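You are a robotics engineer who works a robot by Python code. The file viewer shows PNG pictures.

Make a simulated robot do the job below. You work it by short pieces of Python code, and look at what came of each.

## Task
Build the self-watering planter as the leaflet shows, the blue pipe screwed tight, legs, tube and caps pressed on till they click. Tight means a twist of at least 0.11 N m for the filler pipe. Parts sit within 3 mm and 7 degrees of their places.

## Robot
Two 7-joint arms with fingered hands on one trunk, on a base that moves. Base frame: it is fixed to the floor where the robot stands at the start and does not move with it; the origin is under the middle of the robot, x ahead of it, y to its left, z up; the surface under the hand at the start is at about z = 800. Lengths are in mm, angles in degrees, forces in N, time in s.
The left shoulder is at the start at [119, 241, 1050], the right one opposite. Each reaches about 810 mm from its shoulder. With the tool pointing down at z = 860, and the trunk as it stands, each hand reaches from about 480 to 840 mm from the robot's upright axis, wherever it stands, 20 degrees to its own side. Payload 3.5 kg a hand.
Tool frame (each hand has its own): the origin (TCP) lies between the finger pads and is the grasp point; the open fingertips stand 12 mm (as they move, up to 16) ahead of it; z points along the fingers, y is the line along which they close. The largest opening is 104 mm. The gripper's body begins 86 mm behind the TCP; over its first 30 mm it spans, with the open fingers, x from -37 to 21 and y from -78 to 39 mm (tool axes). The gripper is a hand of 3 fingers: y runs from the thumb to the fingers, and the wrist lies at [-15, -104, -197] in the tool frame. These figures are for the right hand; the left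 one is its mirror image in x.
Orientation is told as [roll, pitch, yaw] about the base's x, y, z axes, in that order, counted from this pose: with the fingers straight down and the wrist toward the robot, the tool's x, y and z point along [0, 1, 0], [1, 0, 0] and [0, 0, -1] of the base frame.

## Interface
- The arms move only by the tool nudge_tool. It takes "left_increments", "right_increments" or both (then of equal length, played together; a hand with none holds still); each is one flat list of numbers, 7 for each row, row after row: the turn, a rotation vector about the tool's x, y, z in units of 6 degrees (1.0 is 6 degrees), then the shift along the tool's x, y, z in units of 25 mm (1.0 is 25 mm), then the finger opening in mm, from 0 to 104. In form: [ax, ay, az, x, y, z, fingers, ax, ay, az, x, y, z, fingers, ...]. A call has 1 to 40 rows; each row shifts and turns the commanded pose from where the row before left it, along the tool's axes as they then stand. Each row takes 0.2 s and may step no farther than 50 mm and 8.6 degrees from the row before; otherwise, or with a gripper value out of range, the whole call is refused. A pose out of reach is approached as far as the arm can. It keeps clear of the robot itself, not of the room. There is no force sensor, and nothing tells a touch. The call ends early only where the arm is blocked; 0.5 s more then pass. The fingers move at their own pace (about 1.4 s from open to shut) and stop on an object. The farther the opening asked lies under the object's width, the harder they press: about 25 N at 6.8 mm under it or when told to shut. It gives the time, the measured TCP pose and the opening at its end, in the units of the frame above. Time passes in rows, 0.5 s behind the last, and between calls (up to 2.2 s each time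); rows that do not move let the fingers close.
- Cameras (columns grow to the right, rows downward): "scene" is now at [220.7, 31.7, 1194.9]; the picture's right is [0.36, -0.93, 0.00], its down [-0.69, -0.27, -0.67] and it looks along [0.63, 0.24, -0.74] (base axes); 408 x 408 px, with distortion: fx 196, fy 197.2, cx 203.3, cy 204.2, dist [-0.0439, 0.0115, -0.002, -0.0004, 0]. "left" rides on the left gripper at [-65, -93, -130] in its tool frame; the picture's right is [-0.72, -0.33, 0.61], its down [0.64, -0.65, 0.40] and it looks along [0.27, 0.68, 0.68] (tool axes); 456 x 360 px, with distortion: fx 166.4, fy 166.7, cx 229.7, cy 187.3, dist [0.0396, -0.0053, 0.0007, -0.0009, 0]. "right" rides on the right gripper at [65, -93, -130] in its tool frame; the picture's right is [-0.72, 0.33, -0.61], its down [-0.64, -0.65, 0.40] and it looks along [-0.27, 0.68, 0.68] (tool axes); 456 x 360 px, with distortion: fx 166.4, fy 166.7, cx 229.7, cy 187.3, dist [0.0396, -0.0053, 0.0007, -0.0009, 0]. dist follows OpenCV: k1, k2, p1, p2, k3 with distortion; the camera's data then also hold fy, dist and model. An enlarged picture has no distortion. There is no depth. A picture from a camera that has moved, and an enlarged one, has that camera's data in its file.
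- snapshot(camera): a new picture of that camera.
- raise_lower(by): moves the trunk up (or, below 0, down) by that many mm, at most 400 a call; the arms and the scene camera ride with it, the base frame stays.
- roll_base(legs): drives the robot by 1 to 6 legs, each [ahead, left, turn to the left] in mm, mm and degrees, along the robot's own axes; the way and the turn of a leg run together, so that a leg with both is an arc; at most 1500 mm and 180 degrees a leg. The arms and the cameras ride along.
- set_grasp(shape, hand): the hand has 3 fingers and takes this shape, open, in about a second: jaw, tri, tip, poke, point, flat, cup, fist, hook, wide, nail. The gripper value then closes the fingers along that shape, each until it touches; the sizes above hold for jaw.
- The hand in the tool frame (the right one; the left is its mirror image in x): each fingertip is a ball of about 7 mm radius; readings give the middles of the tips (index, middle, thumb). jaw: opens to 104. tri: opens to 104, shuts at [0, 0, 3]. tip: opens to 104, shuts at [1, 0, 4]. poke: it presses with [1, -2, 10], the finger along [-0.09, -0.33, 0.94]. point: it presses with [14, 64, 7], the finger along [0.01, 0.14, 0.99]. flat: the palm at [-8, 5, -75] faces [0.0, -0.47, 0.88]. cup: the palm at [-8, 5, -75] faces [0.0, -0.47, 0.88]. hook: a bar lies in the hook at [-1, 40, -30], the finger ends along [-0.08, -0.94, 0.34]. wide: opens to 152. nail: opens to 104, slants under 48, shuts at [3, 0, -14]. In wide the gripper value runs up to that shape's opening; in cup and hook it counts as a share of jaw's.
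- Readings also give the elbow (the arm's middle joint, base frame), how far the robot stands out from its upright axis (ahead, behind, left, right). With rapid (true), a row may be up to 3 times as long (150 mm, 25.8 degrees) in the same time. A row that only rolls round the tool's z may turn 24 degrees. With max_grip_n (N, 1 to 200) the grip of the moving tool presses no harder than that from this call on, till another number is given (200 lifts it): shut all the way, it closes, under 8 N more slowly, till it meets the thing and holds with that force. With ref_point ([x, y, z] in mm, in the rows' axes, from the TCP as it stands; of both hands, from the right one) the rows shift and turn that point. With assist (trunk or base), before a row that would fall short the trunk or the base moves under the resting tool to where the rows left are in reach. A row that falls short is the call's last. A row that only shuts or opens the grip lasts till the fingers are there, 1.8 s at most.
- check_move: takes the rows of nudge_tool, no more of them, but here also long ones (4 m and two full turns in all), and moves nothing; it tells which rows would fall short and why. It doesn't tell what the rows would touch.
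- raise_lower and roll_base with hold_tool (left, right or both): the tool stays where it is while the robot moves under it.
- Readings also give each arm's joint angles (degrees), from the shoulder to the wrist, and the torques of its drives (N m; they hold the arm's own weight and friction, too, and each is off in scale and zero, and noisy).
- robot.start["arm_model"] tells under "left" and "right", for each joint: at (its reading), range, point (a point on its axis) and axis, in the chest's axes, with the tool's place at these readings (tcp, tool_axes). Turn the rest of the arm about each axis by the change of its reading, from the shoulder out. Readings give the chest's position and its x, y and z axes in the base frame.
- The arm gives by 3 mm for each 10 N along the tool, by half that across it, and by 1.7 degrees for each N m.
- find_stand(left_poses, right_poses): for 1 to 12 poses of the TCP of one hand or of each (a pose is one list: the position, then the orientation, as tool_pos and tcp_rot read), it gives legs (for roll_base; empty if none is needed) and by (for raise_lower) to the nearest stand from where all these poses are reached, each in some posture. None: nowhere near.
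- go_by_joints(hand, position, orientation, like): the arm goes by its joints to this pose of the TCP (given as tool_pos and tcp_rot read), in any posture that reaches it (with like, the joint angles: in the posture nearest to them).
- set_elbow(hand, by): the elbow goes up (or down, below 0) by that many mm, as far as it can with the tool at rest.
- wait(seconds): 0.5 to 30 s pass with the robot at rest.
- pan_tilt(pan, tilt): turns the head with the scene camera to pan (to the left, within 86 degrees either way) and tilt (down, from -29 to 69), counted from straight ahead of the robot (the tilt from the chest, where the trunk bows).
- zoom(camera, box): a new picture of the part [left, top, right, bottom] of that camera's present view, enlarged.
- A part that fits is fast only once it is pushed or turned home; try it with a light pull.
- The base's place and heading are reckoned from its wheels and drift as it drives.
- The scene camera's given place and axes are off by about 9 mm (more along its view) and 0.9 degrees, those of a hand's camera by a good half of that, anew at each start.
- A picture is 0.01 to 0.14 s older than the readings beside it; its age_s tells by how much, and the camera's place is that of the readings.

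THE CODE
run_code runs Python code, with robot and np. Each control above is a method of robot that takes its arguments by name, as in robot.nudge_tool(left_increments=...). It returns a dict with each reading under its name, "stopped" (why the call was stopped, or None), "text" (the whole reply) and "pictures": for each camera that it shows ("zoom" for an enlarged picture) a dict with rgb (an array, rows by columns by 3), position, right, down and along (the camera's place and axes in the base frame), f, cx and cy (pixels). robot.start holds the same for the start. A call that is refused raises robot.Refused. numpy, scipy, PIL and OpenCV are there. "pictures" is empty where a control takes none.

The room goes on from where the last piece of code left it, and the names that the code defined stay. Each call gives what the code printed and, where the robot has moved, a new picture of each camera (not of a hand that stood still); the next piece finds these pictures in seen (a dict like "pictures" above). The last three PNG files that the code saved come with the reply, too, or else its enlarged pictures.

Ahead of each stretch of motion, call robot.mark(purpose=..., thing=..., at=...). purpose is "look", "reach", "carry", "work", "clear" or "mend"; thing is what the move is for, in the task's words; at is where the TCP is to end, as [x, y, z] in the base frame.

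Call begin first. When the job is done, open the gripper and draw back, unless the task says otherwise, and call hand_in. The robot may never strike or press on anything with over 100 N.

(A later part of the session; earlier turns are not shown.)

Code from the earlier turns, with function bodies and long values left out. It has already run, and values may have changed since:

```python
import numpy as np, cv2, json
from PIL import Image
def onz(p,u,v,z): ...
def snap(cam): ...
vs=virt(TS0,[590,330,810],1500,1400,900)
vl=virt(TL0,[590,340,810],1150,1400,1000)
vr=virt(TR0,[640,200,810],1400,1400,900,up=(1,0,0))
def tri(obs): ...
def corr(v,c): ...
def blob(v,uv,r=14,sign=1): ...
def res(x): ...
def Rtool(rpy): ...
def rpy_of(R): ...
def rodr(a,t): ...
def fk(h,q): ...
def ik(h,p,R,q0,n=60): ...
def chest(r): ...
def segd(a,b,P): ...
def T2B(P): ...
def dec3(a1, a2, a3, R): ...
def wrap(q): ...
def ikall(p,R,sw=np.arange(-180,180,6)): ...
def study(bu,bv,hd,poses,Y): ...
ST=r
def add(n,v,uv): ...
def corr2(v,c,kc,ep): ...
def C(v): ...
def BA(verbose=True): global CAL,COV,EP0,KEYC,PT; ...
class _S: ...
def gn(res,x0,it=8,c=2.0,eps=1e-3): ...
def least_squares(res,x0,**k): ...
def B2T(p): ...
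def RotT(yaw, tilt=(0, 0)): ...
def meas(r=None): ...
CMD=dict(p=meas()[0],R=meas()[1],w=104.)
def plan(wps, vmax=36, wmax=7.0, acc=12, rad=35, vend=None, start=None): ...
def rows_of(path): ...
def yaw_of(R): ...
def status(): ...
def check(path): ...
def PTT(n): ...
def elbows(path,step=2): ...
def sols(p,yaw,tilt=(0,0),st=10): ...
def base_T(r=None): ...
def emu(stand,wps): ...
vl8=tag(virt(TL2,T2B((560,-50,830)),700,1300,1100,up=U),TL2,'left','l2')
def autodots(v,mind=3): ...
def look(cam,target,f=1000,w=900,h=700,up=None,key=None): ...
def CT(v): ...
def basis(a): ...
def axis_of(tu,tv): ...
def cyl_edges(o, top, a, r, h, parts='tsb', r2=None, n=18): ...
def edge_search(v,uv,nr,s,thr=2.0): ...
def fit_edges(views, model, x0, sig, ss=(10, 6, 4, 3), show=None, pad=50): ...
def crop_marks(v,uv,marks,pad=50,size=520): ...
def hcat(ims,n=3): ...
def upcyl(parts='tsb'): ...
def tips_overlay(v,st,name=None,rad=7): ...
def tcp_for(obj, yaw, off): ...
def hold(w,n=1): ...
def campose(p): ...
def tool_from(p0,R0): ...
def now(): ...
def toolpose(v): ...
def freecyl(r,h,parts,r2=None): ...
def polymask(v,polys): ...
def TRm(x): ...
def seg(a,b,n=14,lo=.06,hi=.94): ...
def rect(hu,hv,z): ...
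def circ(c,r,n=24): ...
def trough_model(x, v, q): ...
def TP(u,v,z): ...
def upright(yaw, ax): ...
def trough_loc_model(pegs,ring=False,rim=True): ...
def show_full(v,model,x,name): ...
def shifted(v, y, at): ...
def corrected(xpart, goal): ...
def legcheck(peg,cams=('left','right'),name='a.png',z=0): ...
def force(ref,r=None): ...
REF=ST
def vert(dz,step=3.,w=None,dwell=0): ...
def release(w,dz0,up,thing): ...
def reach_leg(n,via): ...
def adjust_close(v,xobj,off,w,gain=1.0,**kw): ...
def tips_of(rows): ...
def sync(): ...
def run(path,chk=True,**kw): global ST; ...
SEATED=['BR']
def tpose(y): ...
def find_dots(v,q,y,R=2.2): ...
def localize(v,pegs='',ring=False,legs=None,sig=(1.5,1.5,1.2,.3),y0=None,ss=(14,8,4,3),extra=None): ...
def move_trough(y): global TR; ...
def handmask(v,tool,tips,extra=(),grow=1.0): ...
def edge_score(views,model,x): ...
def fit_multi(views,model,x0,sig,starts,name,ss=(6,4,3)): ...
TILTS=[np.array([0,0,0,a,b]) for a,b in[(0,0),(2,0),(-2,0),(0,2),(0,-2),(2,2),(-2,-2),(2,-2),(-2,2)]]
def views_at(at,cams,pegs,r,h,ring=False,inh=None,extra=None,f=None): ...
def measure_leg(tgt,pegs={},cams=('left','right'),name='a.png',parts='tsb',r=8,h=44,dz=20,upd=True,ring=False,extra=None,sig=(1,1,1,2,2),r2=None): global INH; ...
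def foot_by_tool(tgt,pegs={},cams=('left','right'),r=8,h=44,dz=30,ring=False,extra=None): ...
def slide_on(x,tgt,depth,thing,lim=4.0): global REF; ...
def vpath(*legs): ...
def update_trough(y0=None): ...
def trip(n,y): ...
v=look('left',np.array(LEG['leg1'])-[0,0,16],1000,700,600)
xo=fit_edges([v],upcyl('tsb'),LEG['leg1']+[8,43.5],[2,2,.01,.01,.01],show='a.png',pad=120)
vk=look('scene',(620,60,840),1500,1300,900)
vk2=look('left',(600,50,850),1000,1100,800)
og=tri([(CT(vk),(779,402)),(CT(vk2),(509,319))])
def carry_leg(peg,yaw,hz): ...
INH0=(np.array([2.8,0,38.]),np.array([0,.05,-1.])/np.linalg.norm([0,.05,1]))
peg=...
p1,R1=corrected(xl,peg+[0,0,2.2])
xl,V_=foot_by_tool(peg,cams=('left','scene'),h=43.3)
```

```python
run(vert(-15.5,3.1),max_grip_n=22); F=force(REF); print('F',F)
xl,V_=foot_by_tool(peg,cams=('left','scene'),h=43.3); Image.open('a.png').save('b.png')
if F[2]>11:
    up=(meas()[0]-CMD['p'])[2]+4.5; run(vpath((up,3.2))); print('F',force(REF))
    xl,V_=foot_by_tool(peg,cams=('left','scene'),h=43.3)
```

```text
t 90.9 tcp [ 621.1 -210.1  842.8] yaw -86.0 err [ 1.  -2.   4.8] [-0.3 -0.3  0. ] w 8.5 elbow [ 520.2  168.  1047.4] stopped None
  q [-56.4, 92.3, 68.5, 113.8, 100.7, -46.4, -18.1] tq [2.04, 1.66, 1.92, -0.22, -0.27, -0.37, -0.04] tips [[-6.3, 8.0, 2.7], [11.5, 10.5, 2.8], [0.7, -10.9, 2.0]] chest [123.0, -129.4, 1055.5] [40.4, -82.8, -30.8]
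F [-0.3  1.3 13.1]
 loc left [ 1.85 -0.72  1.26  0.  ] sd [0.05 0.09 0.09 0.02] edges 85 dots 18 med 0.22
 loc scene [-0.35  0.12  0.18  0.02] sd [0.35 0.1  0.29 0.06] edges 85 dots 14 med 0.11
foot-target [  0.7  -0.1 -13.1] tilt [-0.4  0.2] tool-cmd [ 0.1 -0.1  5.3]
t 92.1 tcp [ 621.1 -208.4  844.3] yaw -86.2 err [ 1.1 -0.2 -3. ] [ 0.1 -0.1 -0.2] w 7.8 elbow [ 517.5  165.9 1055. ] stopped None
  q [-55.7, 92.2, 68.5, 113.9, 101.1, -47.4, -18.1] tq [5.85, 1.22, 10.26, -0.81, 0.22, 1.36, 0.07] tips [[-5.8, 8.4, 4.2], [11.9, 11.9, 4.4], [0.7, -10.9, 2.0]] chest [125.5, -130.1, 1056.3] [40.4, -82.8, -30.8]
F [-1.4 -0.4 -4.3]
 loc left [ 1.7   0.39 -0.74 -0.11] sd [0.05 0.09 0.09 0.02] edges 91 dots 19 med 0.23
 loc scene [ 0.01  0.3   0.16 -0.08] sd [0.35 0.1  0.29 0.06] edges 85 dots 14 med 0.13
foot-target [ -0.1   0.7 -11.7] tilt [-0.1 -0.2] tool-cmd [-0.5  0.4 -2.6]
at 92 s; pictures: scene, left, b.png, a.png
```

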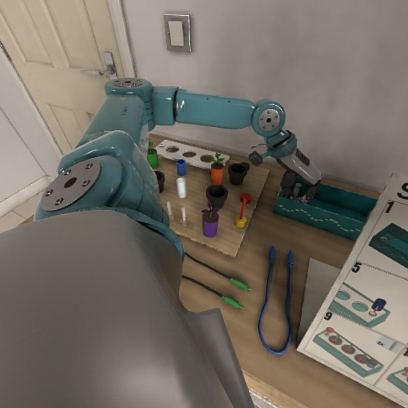

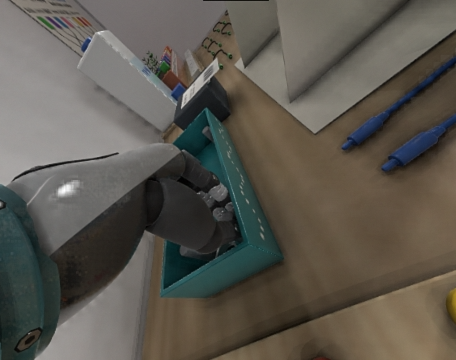

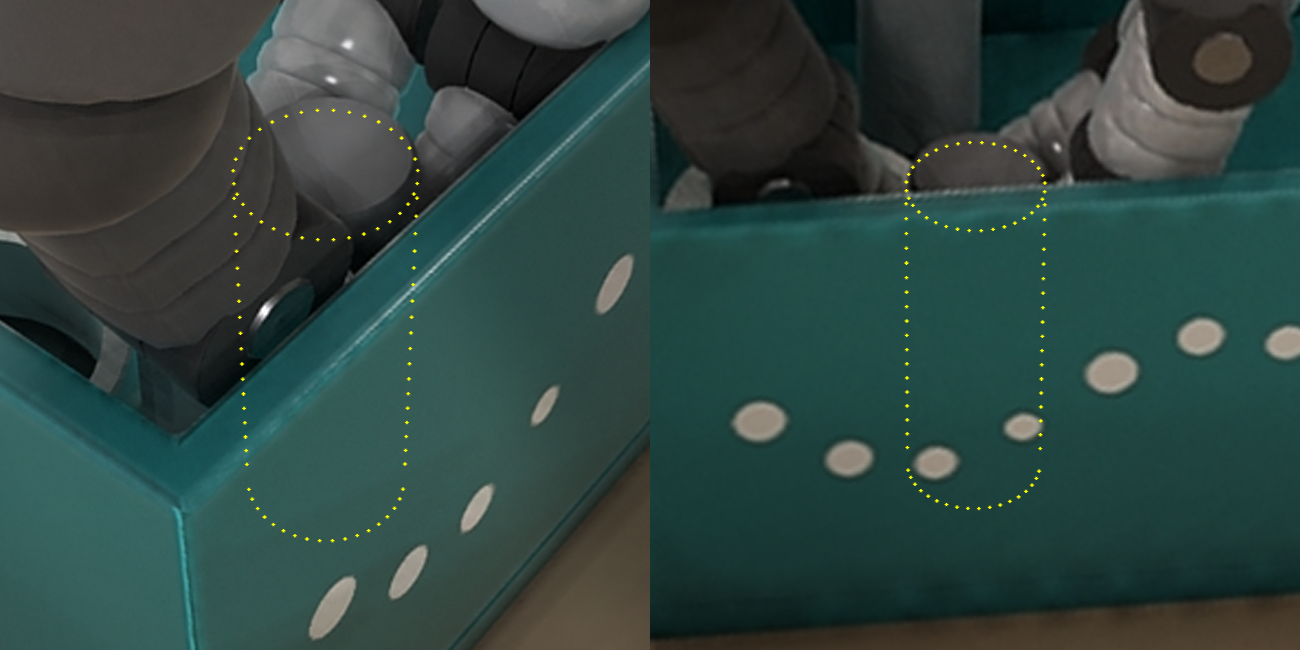

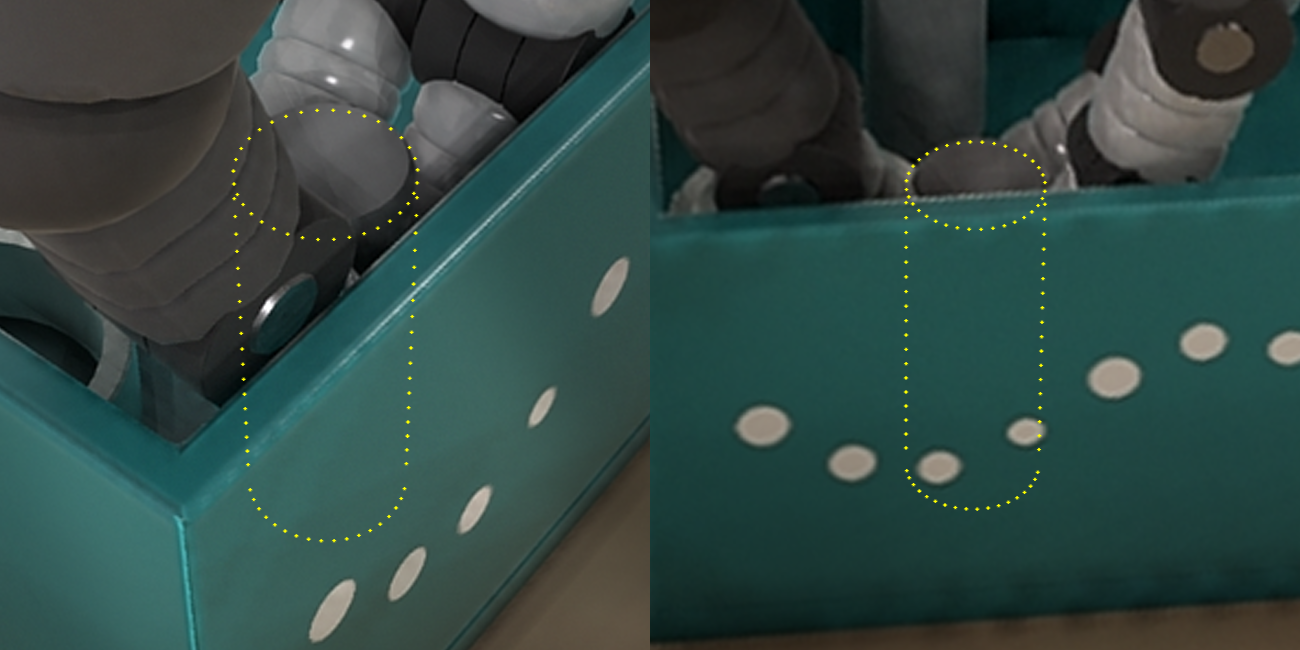

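```python
robot.mark(purpose='clear',thing='leg',at=list(T2B(CMD['p']+[0,0,85])))
p=CMD['p']+[0,0,-2.5]; R=CMD['R']
pa=[(p,R,4),(p,R,15)]+plan([(p+[0,-1,40],None,17),(np.array([580,-165,935.]),-92,30)],start=dict(p=p,R=R,w=15),vmax=28,acc=9,rad=15)
run(pa); SEATED.append('FL')
robot.mark(purpose='reach',thing='float',at=list(T2B((521,-99,884))))
ST=robot.set_grasp(shape='tip',hand='left'); CMD['w']=104; status()
v=update_trough(); 
vf1=look('scene',(521,-99,850),1800,600,700); vf2=look('left',(521,-99,850),1000,600,700)
def floatmodel(x,v,q):
    # foot centre, tilt, body radius, body height, rod radius, length
    a=axis_of(x[3],x[4]); o=q['position']; E=[cyl_edges(o,x[:3]+a*x[6],a,x[5],x[6],'tsb',n=12),cyl_edges(o,x[:3]+a*x[8],a,x[7],x[8]-x[6],'ts',n=12)]
    return np.vstack([e[0] for e in E]),np.vstack([e[1] for e in E])
f0=PTT('float')
FL=fit_edges([vf1,vf2,vl8],floatmodel,[f0[0],f0[1],807,0,0,14.5,20,3.5,85],[2,2,1,.01,.01,2,3,1,2],ss=(14,8,4,3),show='a.png')
Image.fromarray(vf2['rgb']).save('b.png')
```

```text
t 94.8 tcp [ 579.9 -165.5  932.4] yaw -92.1 err [-0.1 -0.5 -2.6] [-0.1 -0.1 -0.1] w 29.7 elbow [ 504.2  190.1 1049.7] stopped None
  q [-42.7, 86.5, 76.5, 120.1, 108.3, -70.6, -17.7] tq [4.04, 3.38, 7.43, -0.86, 0.44, 0.54, 0.05] tips [[-5.9, 20.9, 4.1], [11.0, 22.6, 4.5], [0.3, -23.3, 3.1]] chest [125.3, -130.0, 1056.5] [40.4, -82.8, -30.8]
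t 95.7 tcp [ 580.1 -165.4  932.2] yaw -92.1 err [ 0.1 -0.4 -2.8] [-0.1 -0.1 -0.1] w 92.9 elbow [ 499.9  190.  1050.3] stopped None
  q [-42.7, 86.5, 76.5, 120.0, 108.3, -70.6, -17.7] tq [3.9, 3.48, 7.43, -0.58, 0.31, 0.68, 0.1] tips [[-0.4, 56.3, 2.1], [9.9, -3.4, -43.4], [0.4, -59.3, 2.4]] chest [125.3, -130.0, 1056.5] [40.4, -82.8, -30.8]
now [ 580.29 -165.19  933.17] err [ 0.29 -0.19 -1.83] [-0.14 -0.03 -0.07]
 loc scene [ 0.01  0.25  0.18 -0.15] sd [0.26 0.08 0.21 0.05] edges 147 dots 19 med 0.12
trough [ 653.1 -308.3   -2.1]
fit [521.26 -98.88 809.99   0.     0.    13.59  17.69   3.42  83.06] sd [0.03 0.03 0.17 0.01 0.01 0.03 0.28 0.03 0.22] n 246 med 0.42
at 102 s; pictures: scene, left, a.png, b.png
```

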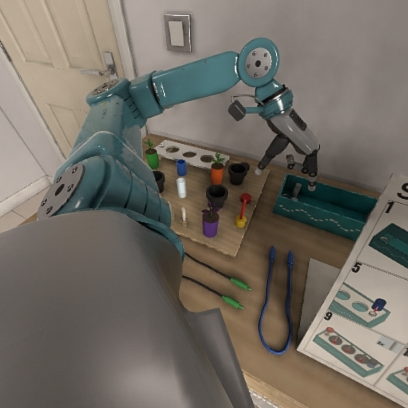

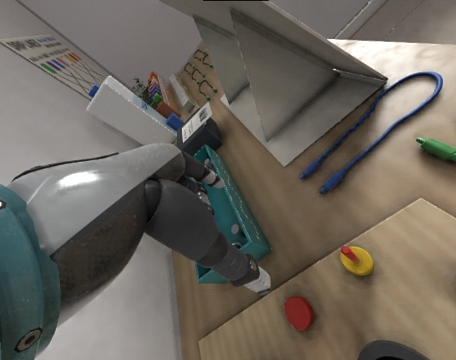

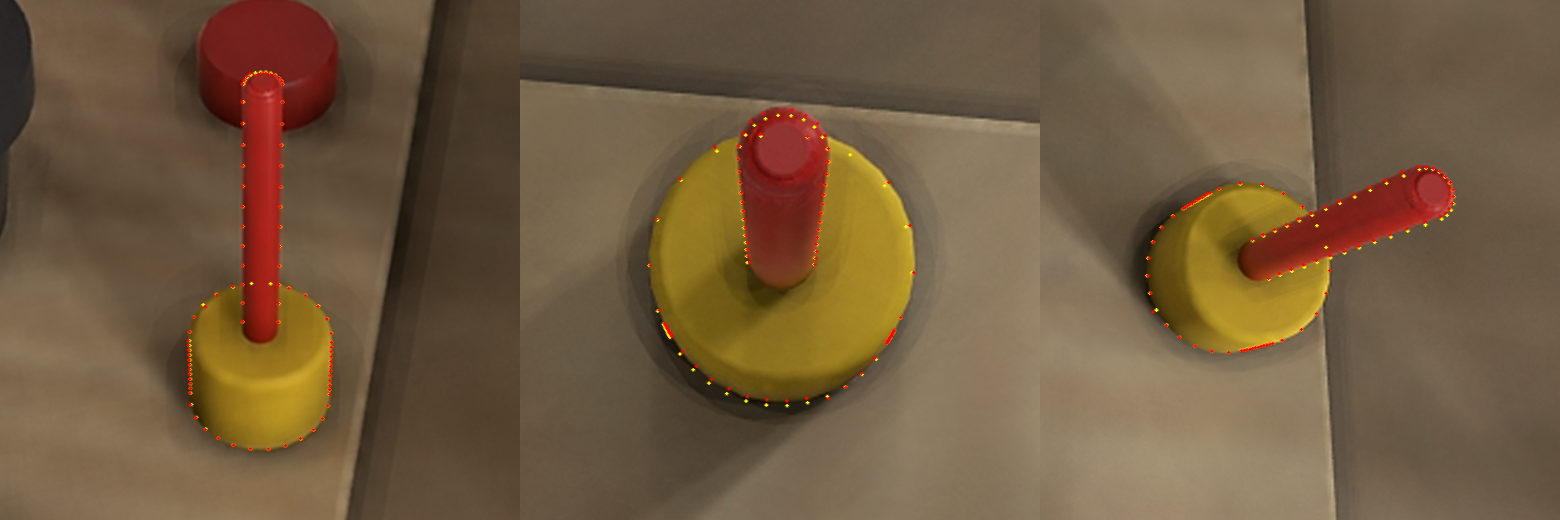

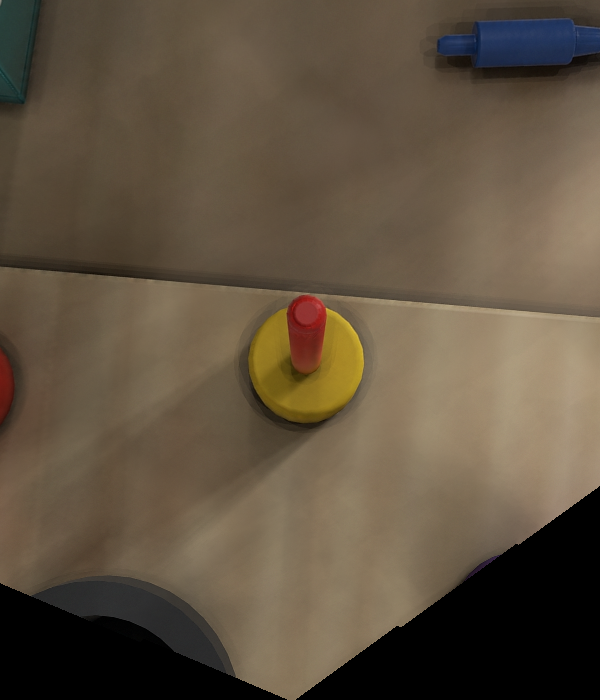

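```python
top=np.array([521.3,-98.9,893.5]); g=tcp_for(top,-95,[-0.5,0,-10])
pa=plan([(g+[0,0,42],-95,26),(g,-95,24)],vmax=26,acc=9,vend=5,rad=25); run(pa)
v=look('left',top-[0,0,30],1100,700,700); vs_=look('scene',top-[0,0,30],2200,700,700); tl=toolpose(v)
v['mask']=handmask(v,tl,ST['left_fingertips'])
xo=fit_edges([v],floatmodel,FL,[2,2,.01,.01,.01,.01,.01,.01,.01],show='a.png')
print(tl[1].T@(np.r_[xo[:2],893.5]-tl[0])); Image.fromarray(np.hstack([v['rgb'],vs_['rgb']])).save('b.png')
```

```text
t 106.0 tcp [522.3 -98.1 881.9] yaw -95.2 err [ 0.5  0.8 -1.6] [-0.3  0.1 -0.2] w 25.1 elbow [431.7 239.4 985. ] stopped None
  q [-38.6, 65.8, 71.9, 134.9, 105.8, -75.9, -24.3] tq [1.49, 4.12, 6.35, -0.02, 0.41, 0.64, 0.11] tips [[-0.8, 13.4, 2.5], [9.9, -4.0, -48.3], [-0.3, -17.2, 2.1]] chest [125.9, -130.5, 1053.9] [40.4, -82.8, -30.8]
fit [521.29 -98.38 809.99   0.     0.01  13.59  17.69   3.41  83.06] sd [0.04 0.06 0.01 0.01 0.01 0.01 0.01 0.01 0.01] n 81 med 0.51
[ -1.5  -0.  -13.1]
at 106 s; pictures: scene, left, a.png, b.png
```

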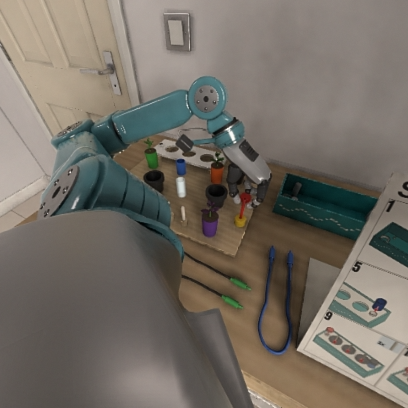

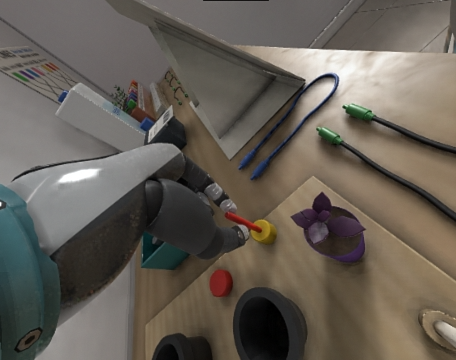

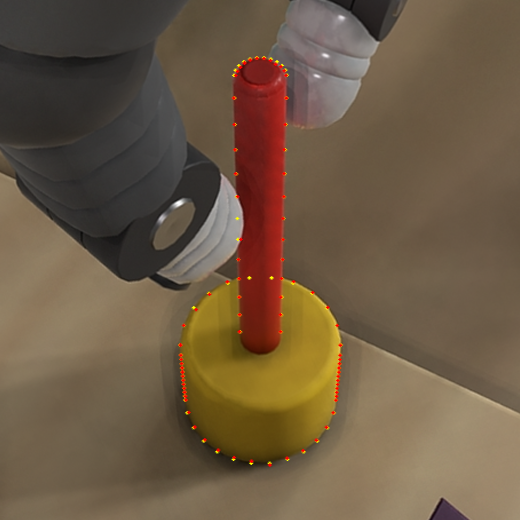

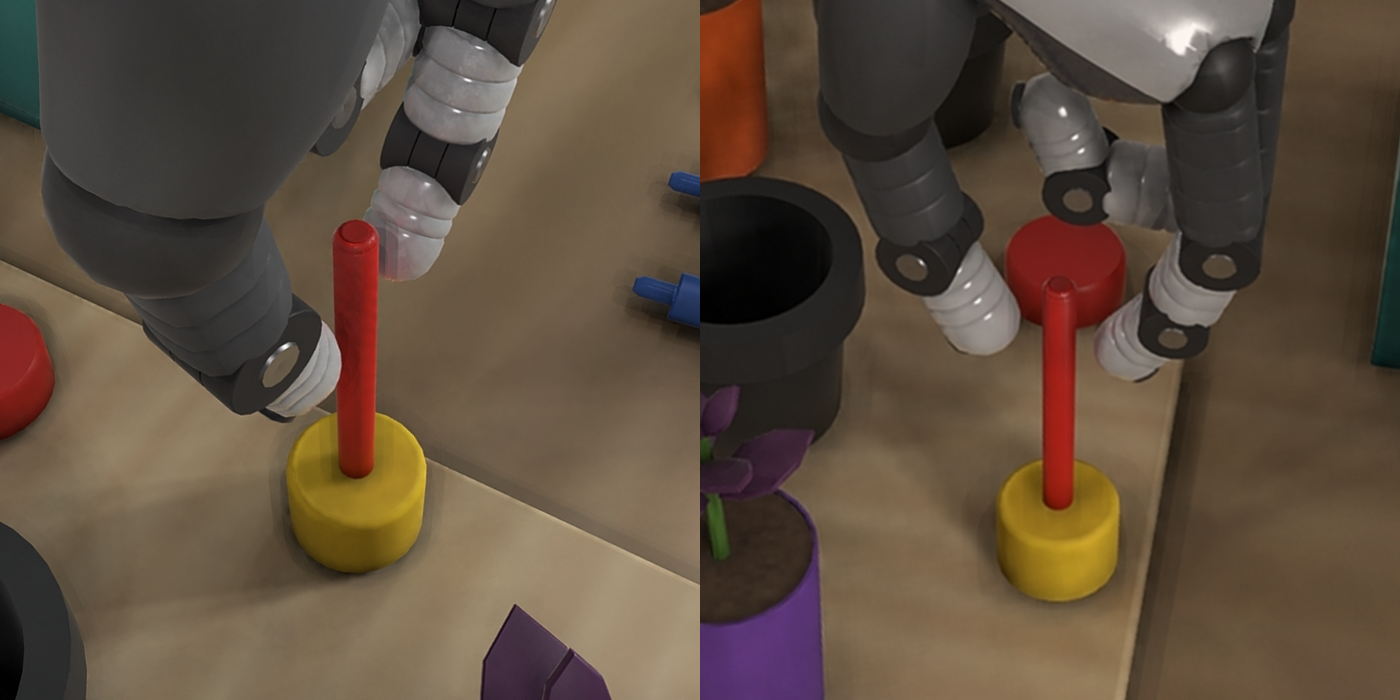

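```python
adjust_close(v,np.r_[xo[:2],893.5],[-0.7,-0.5,-12.5],0,max_grip_n=7)
v=look('left',top-[0,0,30],1100,700,700); vs_=look('scene',top-[0,0,30],2200,700,700)
Image.fromarray(np.hstack([v['rgb'],vs_['rgb']])).save('b.png')
```

```text
obj in tool [ -1.5  -0.  -13.1] shift [-0.8 -0.4  0.6]
t 107.8 tcp [521.6 -99.6 881.6] yaw -95.2 err [ 0.6 -0.3 -2.5] [-0.3  0.1 -0.2] w 5.3 elbow [431.7 239.4 985. ] stopped None
  q [-38.5, 65.8, 71.9, 135.2, 105.7, -75.9, -24.0] tq [1.26, 3.84, 6.1, 0.0, 0.39, 0.67, 0.08] tips [[-1.1, 10.4, 3.8], [9.1, -2.7, -49.2], [0.8, -8.1, 3.1]] chest [125.9, -130.5, 1053.8] [40.4, -82.8, -30.8]
at 108 s; pictures: scene, left, b.png
```

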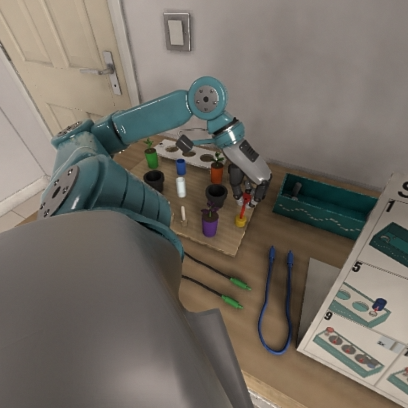

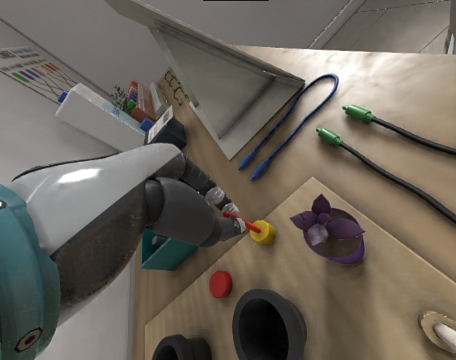

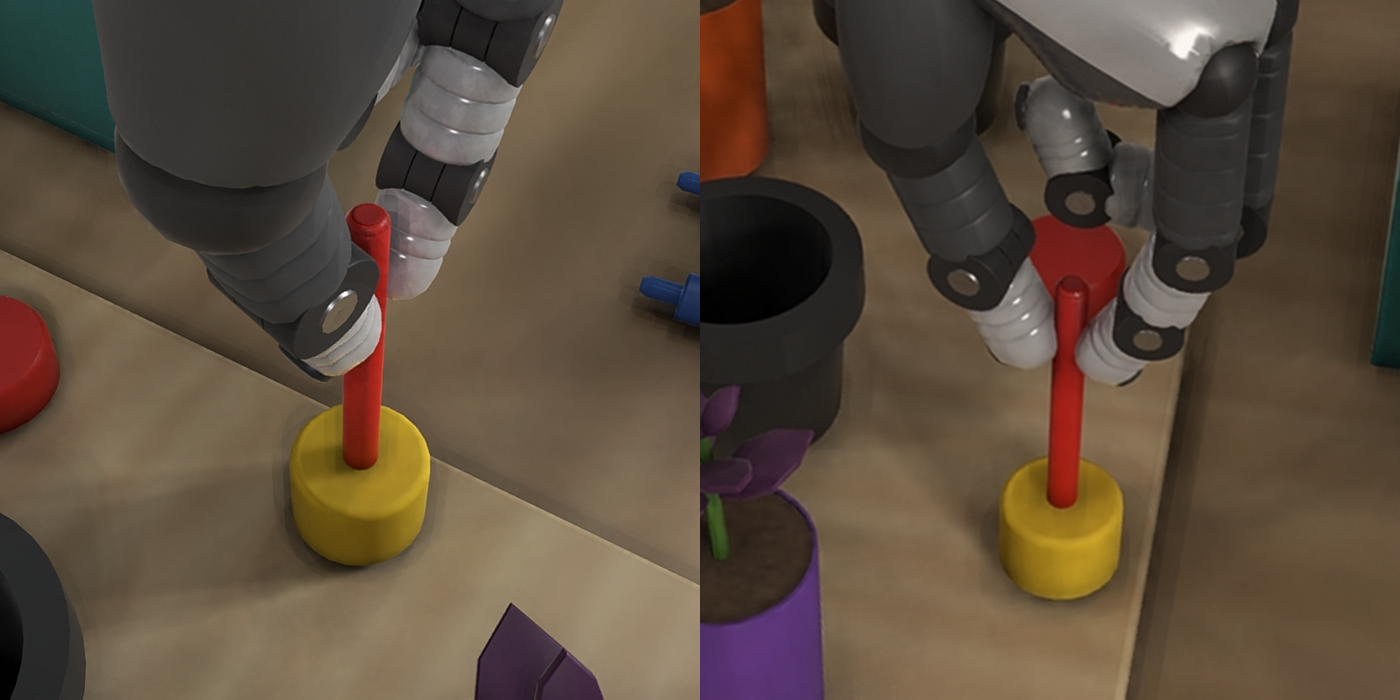

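```python
ring=TP(0,116.4,806.4); INH=(np.array([-1,-1,74.]),np.array([0,0,-1.]))
robot.mark(purpose='carry',thing='float',at=list(T2B(ring+[0,0,74])))
p=CMD['p']; hov=tcp_for(ring+[0,-3,68],-85,INH[0])
run(plan([(p+[0,0,76],None,None),(hov+[0,0,2],-85,None)],rad=30,vmax=28,acc=9,vend=6))
def measure_obj(tgt,model,x_shape,cams,pegs={},dz=40,r=14,h=86,name='a.png',ring=False,extra=None,sig=(2,2,1.5,3,3),tilts=TILTS,f=None,ss=(12,7,4,3)):
    global INH
    V_,tl=views_at(tgt+[0,0,dz],cams,pegs,r,h,ring,extra=extra,f=f)
    a=tl[1]@INH[1]; x0=np.r_[tl[0]+tl[1]@INH[0],np.degrees(a[:2]/a[2])]
    m=lambda x,v,q: model(np.r_[x,x_shape],v,q)
    x=fit_multi(V_,m,x0,sig,tilts,name,ss=ss); INH=(tl[1].T@(x[:3]-tl[0]),tl[1].T@axis_of(*x[3:5]))
    print('in hand',INH[0],INH[1][:2]*57.3,'foot-target',x[:3]-tgt,'tilt',x[3:5],'tool-cmd',tl[0]-CMD['p']); return x,V_
FSH=[13.6,18.7,3.42,84]; INH=(INH[0]-[0,0,2],INH[1])
xl,V_=measure_obj(ring,floatmodel,FSH,('left','scene'),dz=70,f={'left':800,'scene':1500})
Image.fromarray(np.hstack([v['locim'] for v in V_])).save('b.png')
```

```text
t 110.7 tcp [ 659.4 -197.5  947.9] yaw -85.1 err [ 1.  -1.6 -2.5] [-0.1 -0.  -0.1] w 5.6 elbow [ 533.1  143.3 1081.2] stopped None
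  q [-36.8, 98.4, 67.3, 101.3, 109.9, -67.4, -19.7] tq [6.01, 4.99, 7.78, -0.44, 0.3, 0.74, 0.07] tips [[-1.1, 10.4, 3.8], [8.4, -3.0, -57.8], [-0.5, -6.9, 2.2]] chest [125.8, -130.5, 1053.9] [40.4, -82.8, -30.8]
 loc left [ 0.71 -0.59  0.3   0.31] sd [0.07 0.11 0.2  0.03] edges 192 dots 0 med 0.45
 loc scene [-0.16  0.05  0.44  0.04] sd [0.33 0.08 0.27 0.06] edges 127 dots 16 med 0.17
fit [ 659.02 -195.33  876.68    0.11   -3.02] sd [0.08 0.07 0.1  0.09 0.09] n 154 med 0.47
in hand [ 0.3 -2.3 70.7] [-0.4  3.2] foot-target [ 1.7 -3.3 70.3] tilt [ 0.1 -3. ] tool-cmd [ 0.8 -1.4 -3. ]
at 111 s; pictures: scene, left, a.png, b.png
```

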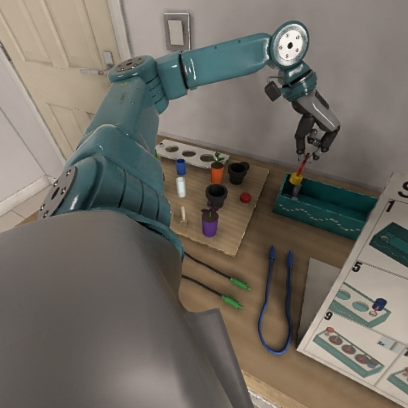

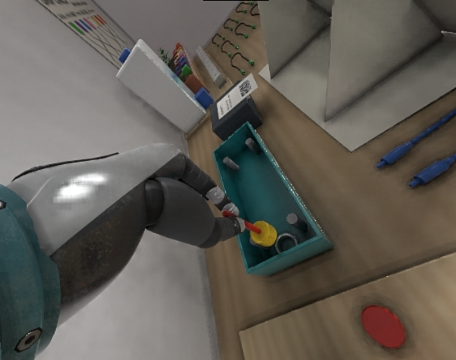

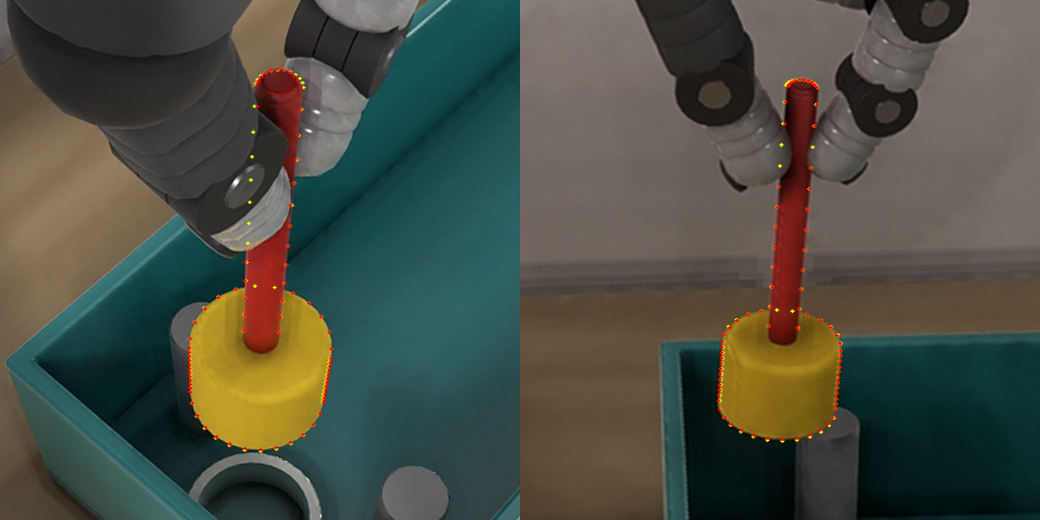

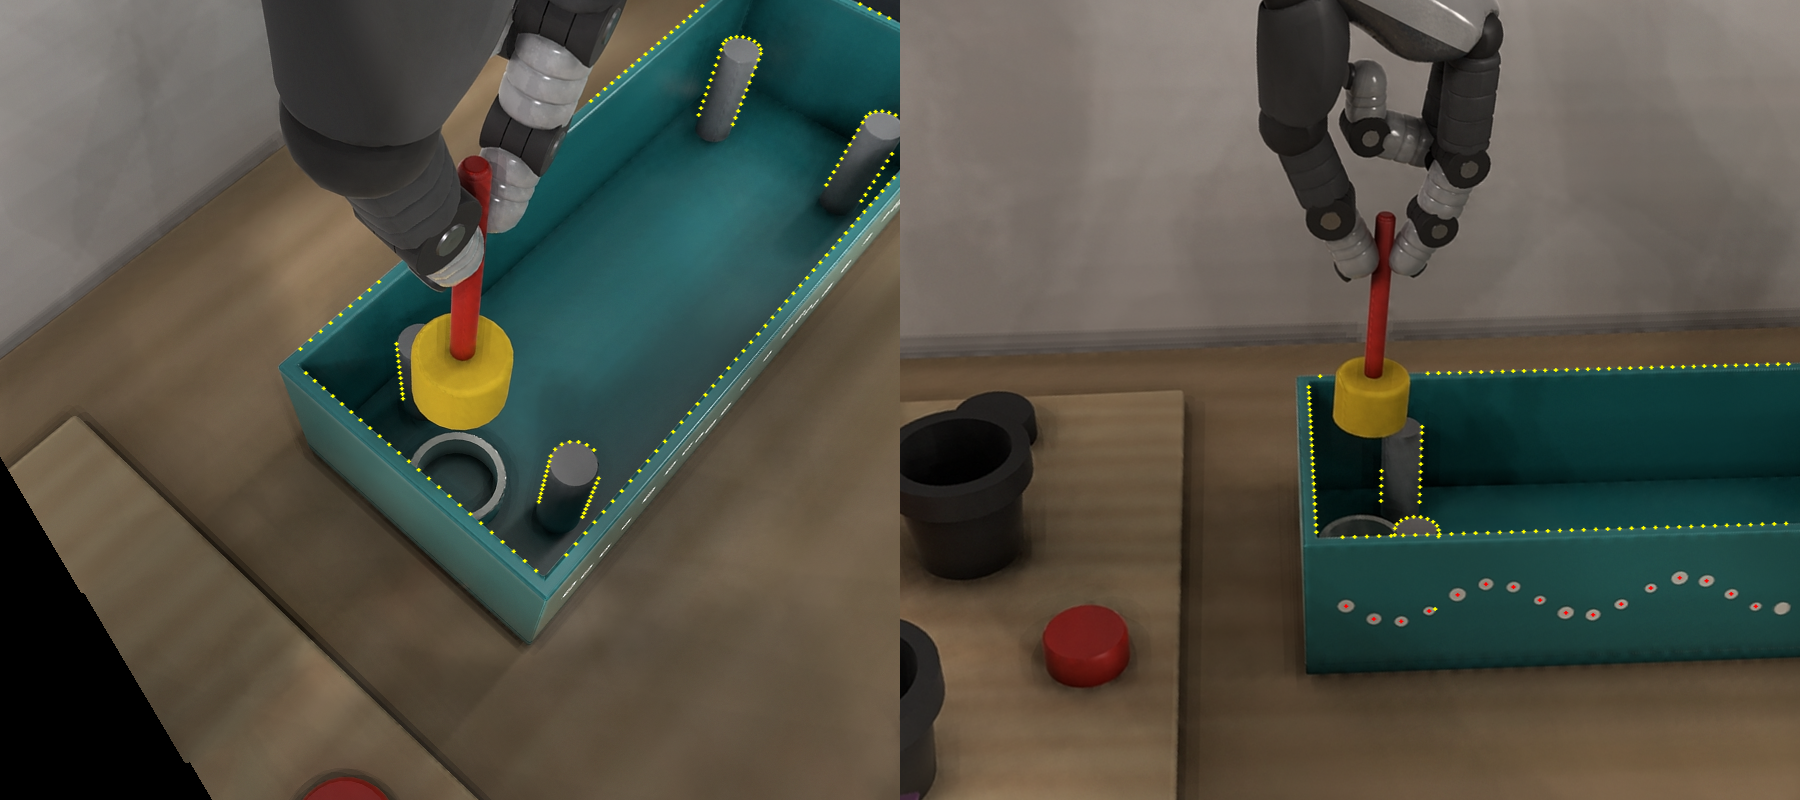

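```python
p1,R1=corrected(xl,ring+[0,-1.0,14])
run(plan([(p1+[0,-1,45],R1,None),(p1,None,None)],vmax=16,acc=9,vend=5,rad=10))
xl,V_=measure_obj(ring,floatmodel,FSH,('left','scene'),dz=40,f={'left':900,'scene':1600},tilts=TILTS[:1],ss=(5,4,3),sig=(1,1,1,1.5,1.5))
```

```text
t 112.2 tcp [ 658.4 -190.9  892.7] yaw -84.9 err [ 1.8 -1.1 -1.3] [0.2 0.2 0.1] w 5.7 elbow [ 521.9  164.2 1060.7] stopped None
  q [-40.4, 93.0, 62.2, 105.6, 108.0, -57.7, -23.4] tq [5.05, 3.75, 8.34, -0.17, 0.34, 0.78, 0.06] tips [[-0.3, 9.0, 3.5], [7.8, -2.4, -59.0], [0.1, -7.9, 2.7]] chest [125.9, -130.5, 1053.9] [40.4, -82.8, -30.8]
 loc left [ 0.61 -1.03  0.45  1.04] sd [0.13 0.31 0.58 0.05] edges 38 dots 0 med 0.42
 loc scene [0.02 0.17 0.15 0.02] sd [0.37 0.1  0.3  0.07] edges 94 dots 15 med 0.16
fit [ 661.04 -192.42  819.67    0.53    0.05] sd [0.09 0.08 0.15 0.1  0.11] n 109 med 0.53
in hand [ 0.8 -0.6 72.8] [0.3 2.8] foot-target [ 3.7 -0.4 13.3] tilt [0.5 0.1] tool-cmd [ 3.7  0.2 -1.6]
at 112 s; pictures: scene, left, a.png
```

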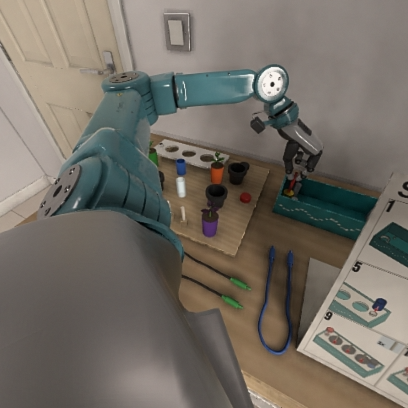

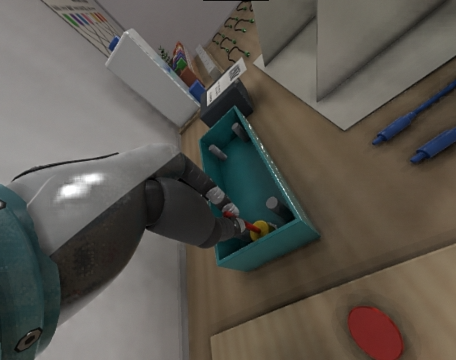

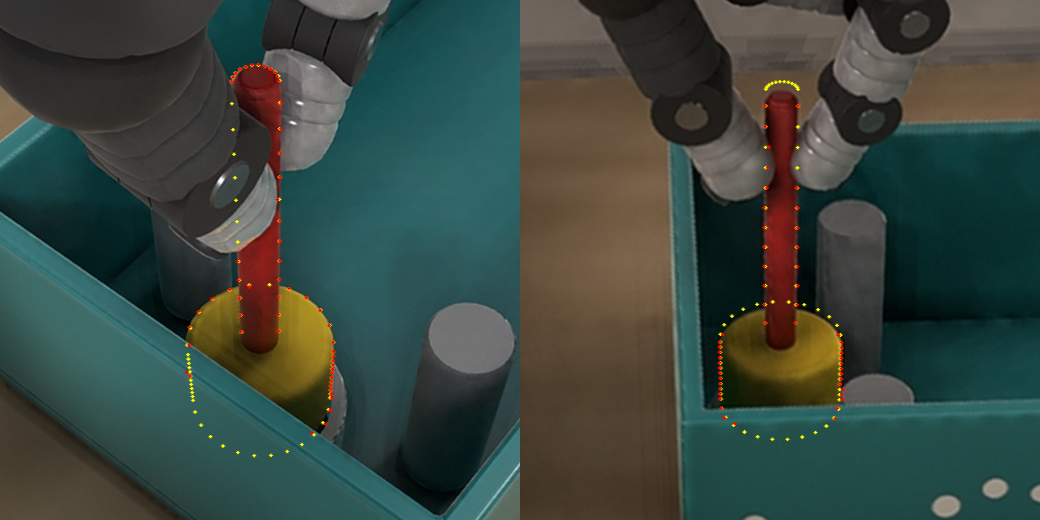

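```python
def gn(res,x0,it=8,c=2.0,eps=1e-3,npri=None):
    x=np.array(x0,float); npri=len(x) if npri is None and c<1 else (npri or 0)
    for k in range(it):
        r=res(x); J=np.array([(res(x+eps*e)-r)/eps for e in np.eye(len(x))]).T
        for kk in range(4):
            rr=r if kk==0 else r+J@dx
            w=(1+(rr/c)**2)**(-0.25 if c>=1 else -0.4); w[:npri]=1
            dx=-np.linalg.lstsq(J*w[:,None],r*w,rcond=None)[0]
        x+=dx
        if np.abs(dx).max()<0.01: break
    s=_S(); s.x=x; s.fun=res(x); s.jac=J*w[:,None]; return s
def views_at(at,cams,pegs,r,h,ring=False,inh=None,extra=None,f=None,rot=.04):
    inh=inh or INH; V_=[]; tl=None
    for c in cams:
        v=look(c,at,(f or {}).get(c,{'left':800,'right':1900,'scene':1600}[c]),1100 if c=='left' else 900,900 if c=='left' else 800)
        if tl is None: tl=toolpose(v)
        v['mask']=handmask(v,tl,ST['left_fingertips'],[[(inh[0]+inh[1]*r*.3,r+2),(inh[0]+inh[1]*max(h-r*.5,0),r+1)]],1.15)
        v['y']=localize(v,pegs.get(c,''),ring,extra=extra,sig=(1.2,1.2,1.,rot if c=='left' else .2),y0=[.6,0,0,0] if c=='left' else None,ss=(10,6,4,3)); shifted(v,v['y'],at)
        if c=='left': tl=toolpose(v)
        v['mask']=handmask(v,tl,ST['left_fingertips']); V_.append(v)
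    return V_,tl
INH=(np.array([.3,-2.,70.9]),INH[1])
xl,V_=measure_obj(ring,floatmodel,FSH,('left','scene'),dz=40,h=20,tilts=TILTS[:1],ss=(7,5,4,3),sig=(1,1,1,1.5,1.5))
Image.fromarray(V_[0]['locim']).save('b.png')
```

```text
loc left [ 2.41 -0.51  0.66 -0.02] sd [0.05 0.13 0.16 0.02] edges 191 dots 0 med 0.21
 loc scene [0.13 0.11 0.05 0.01] sd [0.35 0.08 0.28 0.06] edges 114 dots 15 med 0.16
fit [ 656.61 -192.05  820.74    0.19    0.24] sd [0.1  0.08 0.13 0.11 0.1 ] n 124 med 0.43
in hand [ 0.4 -1.4 71.5] [0.  2.6] foot-target [-0.7 -0.  14.3] tilt [0.2 0.2] tool-cmd [-0.3 -0.3 -1.9]
at 112 s; pictures: a.png, b.png
```

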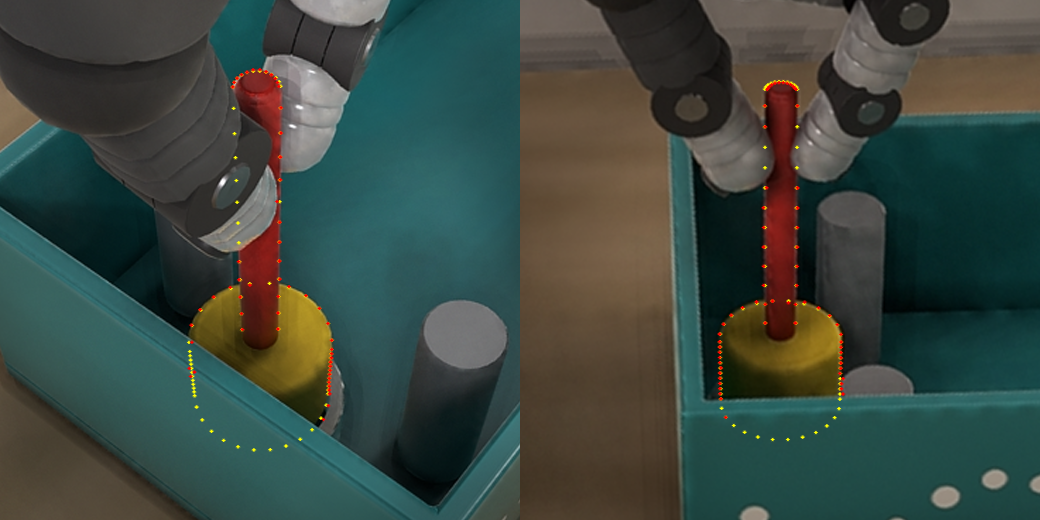

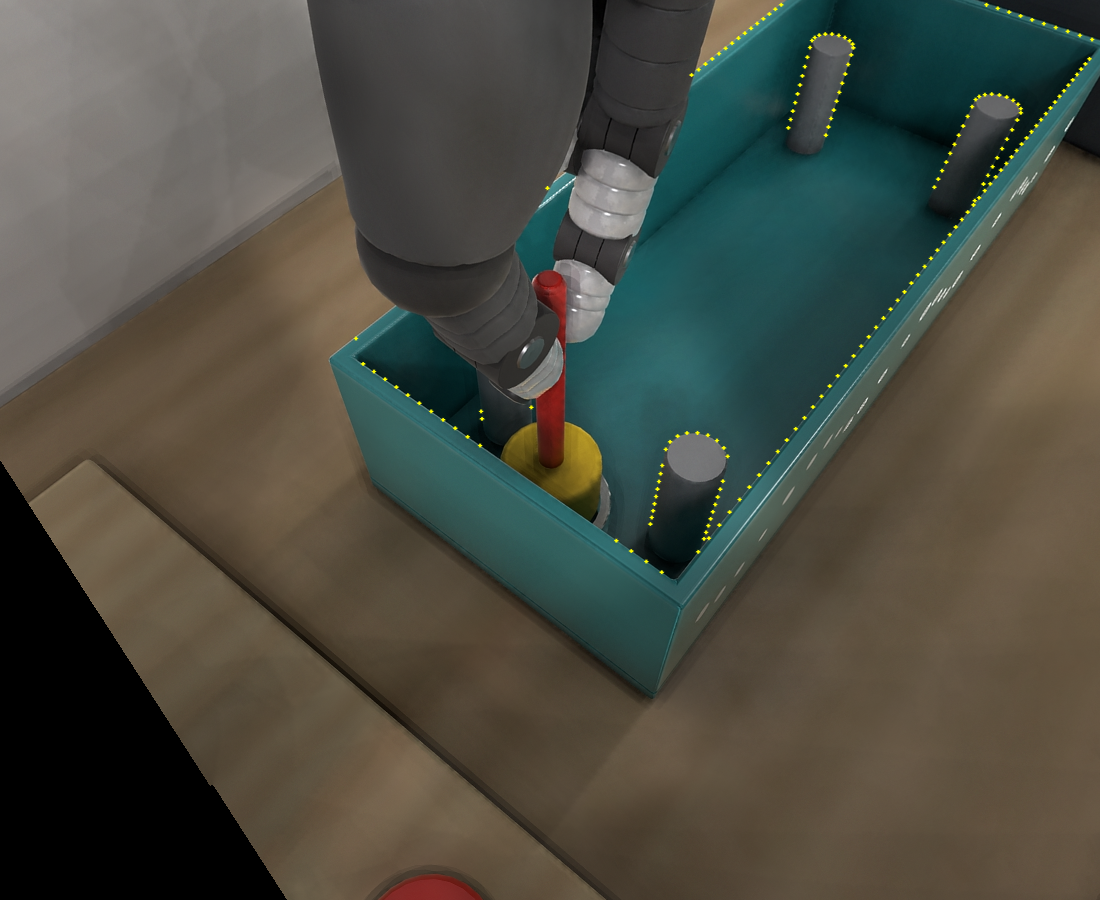

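```python
REF=ST; p=CMD['p']; R=CMD['R']
run([(p+[.6,0,-2],R,0),(p+[.7,0,-6],R,0),(p+[.7,0,-10],R,0),(p+[.7,0,-12.8],R,0)]); print(force(REF))
xl,V_=measure_obj(ring,floatmodel,FSH,('left','scene'),dz=40,h=20,tilts=TILTS[:1],ss=(7,5,4,3),sig=(1,1,1,1.5,1.5))
```

```text
t 113.5 tcp [ 657.6 -189.2  879.9] yaw -84.9 err [ 0.3  0.5 -1.3] [0.2 0.2 0.1] w 5.6 elbow [ 520.4  164.6 1054.3] stopped None
  q [-41.3, 92.6, 60.9, 105.8, 107.7, -55.7, -24.2] tq [5.51, 4.43, 8.58, -0.53, 0.51, 0.62, 0.14] tips [[-0.3, 9.0, 3.5], [7.8, -2.4, -59.0], [0.1, -7.9, 2.7]] chest [125.9, -130.5, 1053.9] [40.4, -82.8, -30.8]
[ 0.7 -0.8 -1.4]
 loc left [ 1.48 -0.01 -0.66 -0.06] sd [0.05 0.15 0.14 0.02] edges 184 dots 0 med 0.22
 loc scene [0.16 0.1  0.14 0.02] sd [0.35 0.09 0.27 0.06] edges 111 dots 15 med 0.14
fit [ 657.25 -192.27  807.99    0.09    1.36] sd [0.13 0.11 0.14 0.12 0.12] n 94 med 0.37
in hand [ 0.6 -0.2 71.6] [-0.   1.4] foot-target [-0.1 -0.3  1.6] tilt [0.1 1.4] tool-cmd [-0.6  0.7 -1.7]
at 114 s; pictures: scene, left, a.png
```

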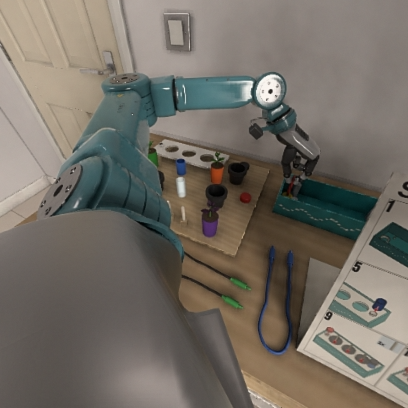

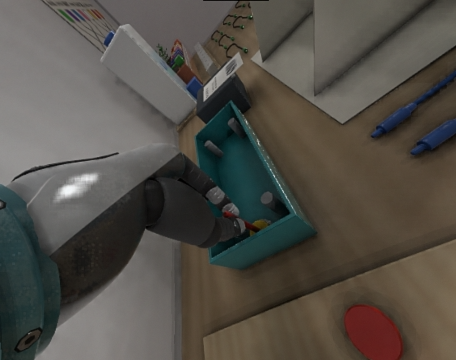

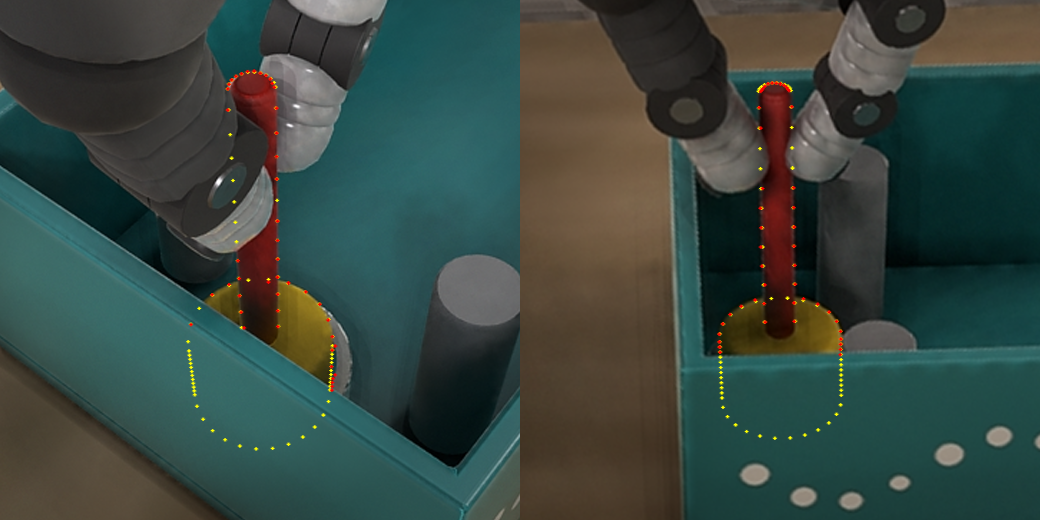

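```python
robot.mark(purpose='clear',thing='float',at=list(T2B(CMD['p']+[0,0,50])))
p=CMD['p']; R=CMD['R']
run([(p,R,24)]+plan([(p+[0,0,35],None,30),(p+[8,35,72],None,45)],start=dict(p=p,R=R,w=24),vmax=26,acc=9,rad=18),max_grip_n=200)
vdk=look('scene',(730,155,830),2000,1300,700)
def deckmodel(x,v,q):
    # cu cv ztop ang | hu hv thick | pitch rhole | collarL v,ro,ri,h | collarR v,ro,ri,h
    Rz=rodr(np.array([0,0,1.]),np.radians(x[3])); c=x[:3]; o=Rz.T@(q['position']-c); hu,hv,t,pt,rh=x[4:9]; E=[]
    top=rect(hu,hv,-.3); bot=rect(hu,hv,-t+.3); side=[-o[0]-hu,o[1]-hv,o[0]-hu,-o[1]-hv]
    for i in range(4): E.append(bot[i] if v['side'][i] else top[i])
    for k in(-1,0,1): E.append(circ((0,k*pt,0),rh))
    for cv,ro,ri,h in(x[9:13],x[13:17]):
        E.append(circ((0,cv,h),ri,16)); E.append(cyl_edges(o,np.array([0,cv,h-.5]),np.array([0,0,1.]),ro,h-.5,'tsb',n=8))
    return np.vstack([e[0] for e in E])@Rz.T+c,np.vstack([e[1] for e in E])@Rz.T
cl,cr=PTT('colL'),PTT('colR'); print(cl,cr); dc=(cl+cr)/2
def setside(v,c,hu=48,hv=133):
    o=CT(v)['position']-c; v['side']=[-o[0]>hu,o[1]>hv,o[0]>hu,-o[1]>hv]
for v in(vl,vs,vdk,vl8,vr): setside(v,dc); v['mask']=None
DK=fit_edges([vl,vs,vdk,vr],deckmodel,[dc[0],dc[1],828,-.7,48,133,6,70,24.5,116,9,5.5,7,-116,11,8,8],[2,2,3,1,2,3,2,2,2,2,2,2,2,2,2,2,2],ss=(14,8,5,3,3),show='a.png',pad=10)
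Image.fromarray(np.vstack([show_full(vl,deckmodel,DK,None)[180:520,300:1100].repeat(2,0).repeat(2,1)[:, :1600],np.pad(show_full(vdk,deckmodel,DK,None),((0,0),(0,300),(0,0)))])).save('b.png')
```

```text
t 116.5 tcp [ 667.6 -154.3  951.4] yaw -85.0 err [ 2.3  0.4 -1.8] [ 0. -0.  0.] w 44.7 elbow [ 515.4  176.5 1058.9] stopped None
  q [-32.0, 90.3, 66.3, 101.6, 111.1, -71.2, -25.6] tq [5.02, 5.76, 8.01, -0.37, 0.43, 0.57, 0.14] tips [[0.2, 29.0, 3.1], [8.7, -4.2, -47.2], [1.1, -30.7, 3.3]] chest [125.9, -130.5, 1053.8] [40.4, -82.8, -30.8]
[731.1 271.4 836.5] [729.1  39.9 836.6]
fit [ 729.58  155.63  829.04   -0.36   49.27  133.89    7.5    69.93   25.16  115.59    8.72    5.78    8.28 -115.82    8.49    8.34    8.14] sd [0.08 0.05 0.07 0.03 0.09 0.07 0.13 0.06 0.04 0.08 0.06 0.08 0.11 0.07 0.06 0.07 0.11] n 733 med 0.38
at 116 s; pictures: scene, left, a.png, b.png
```

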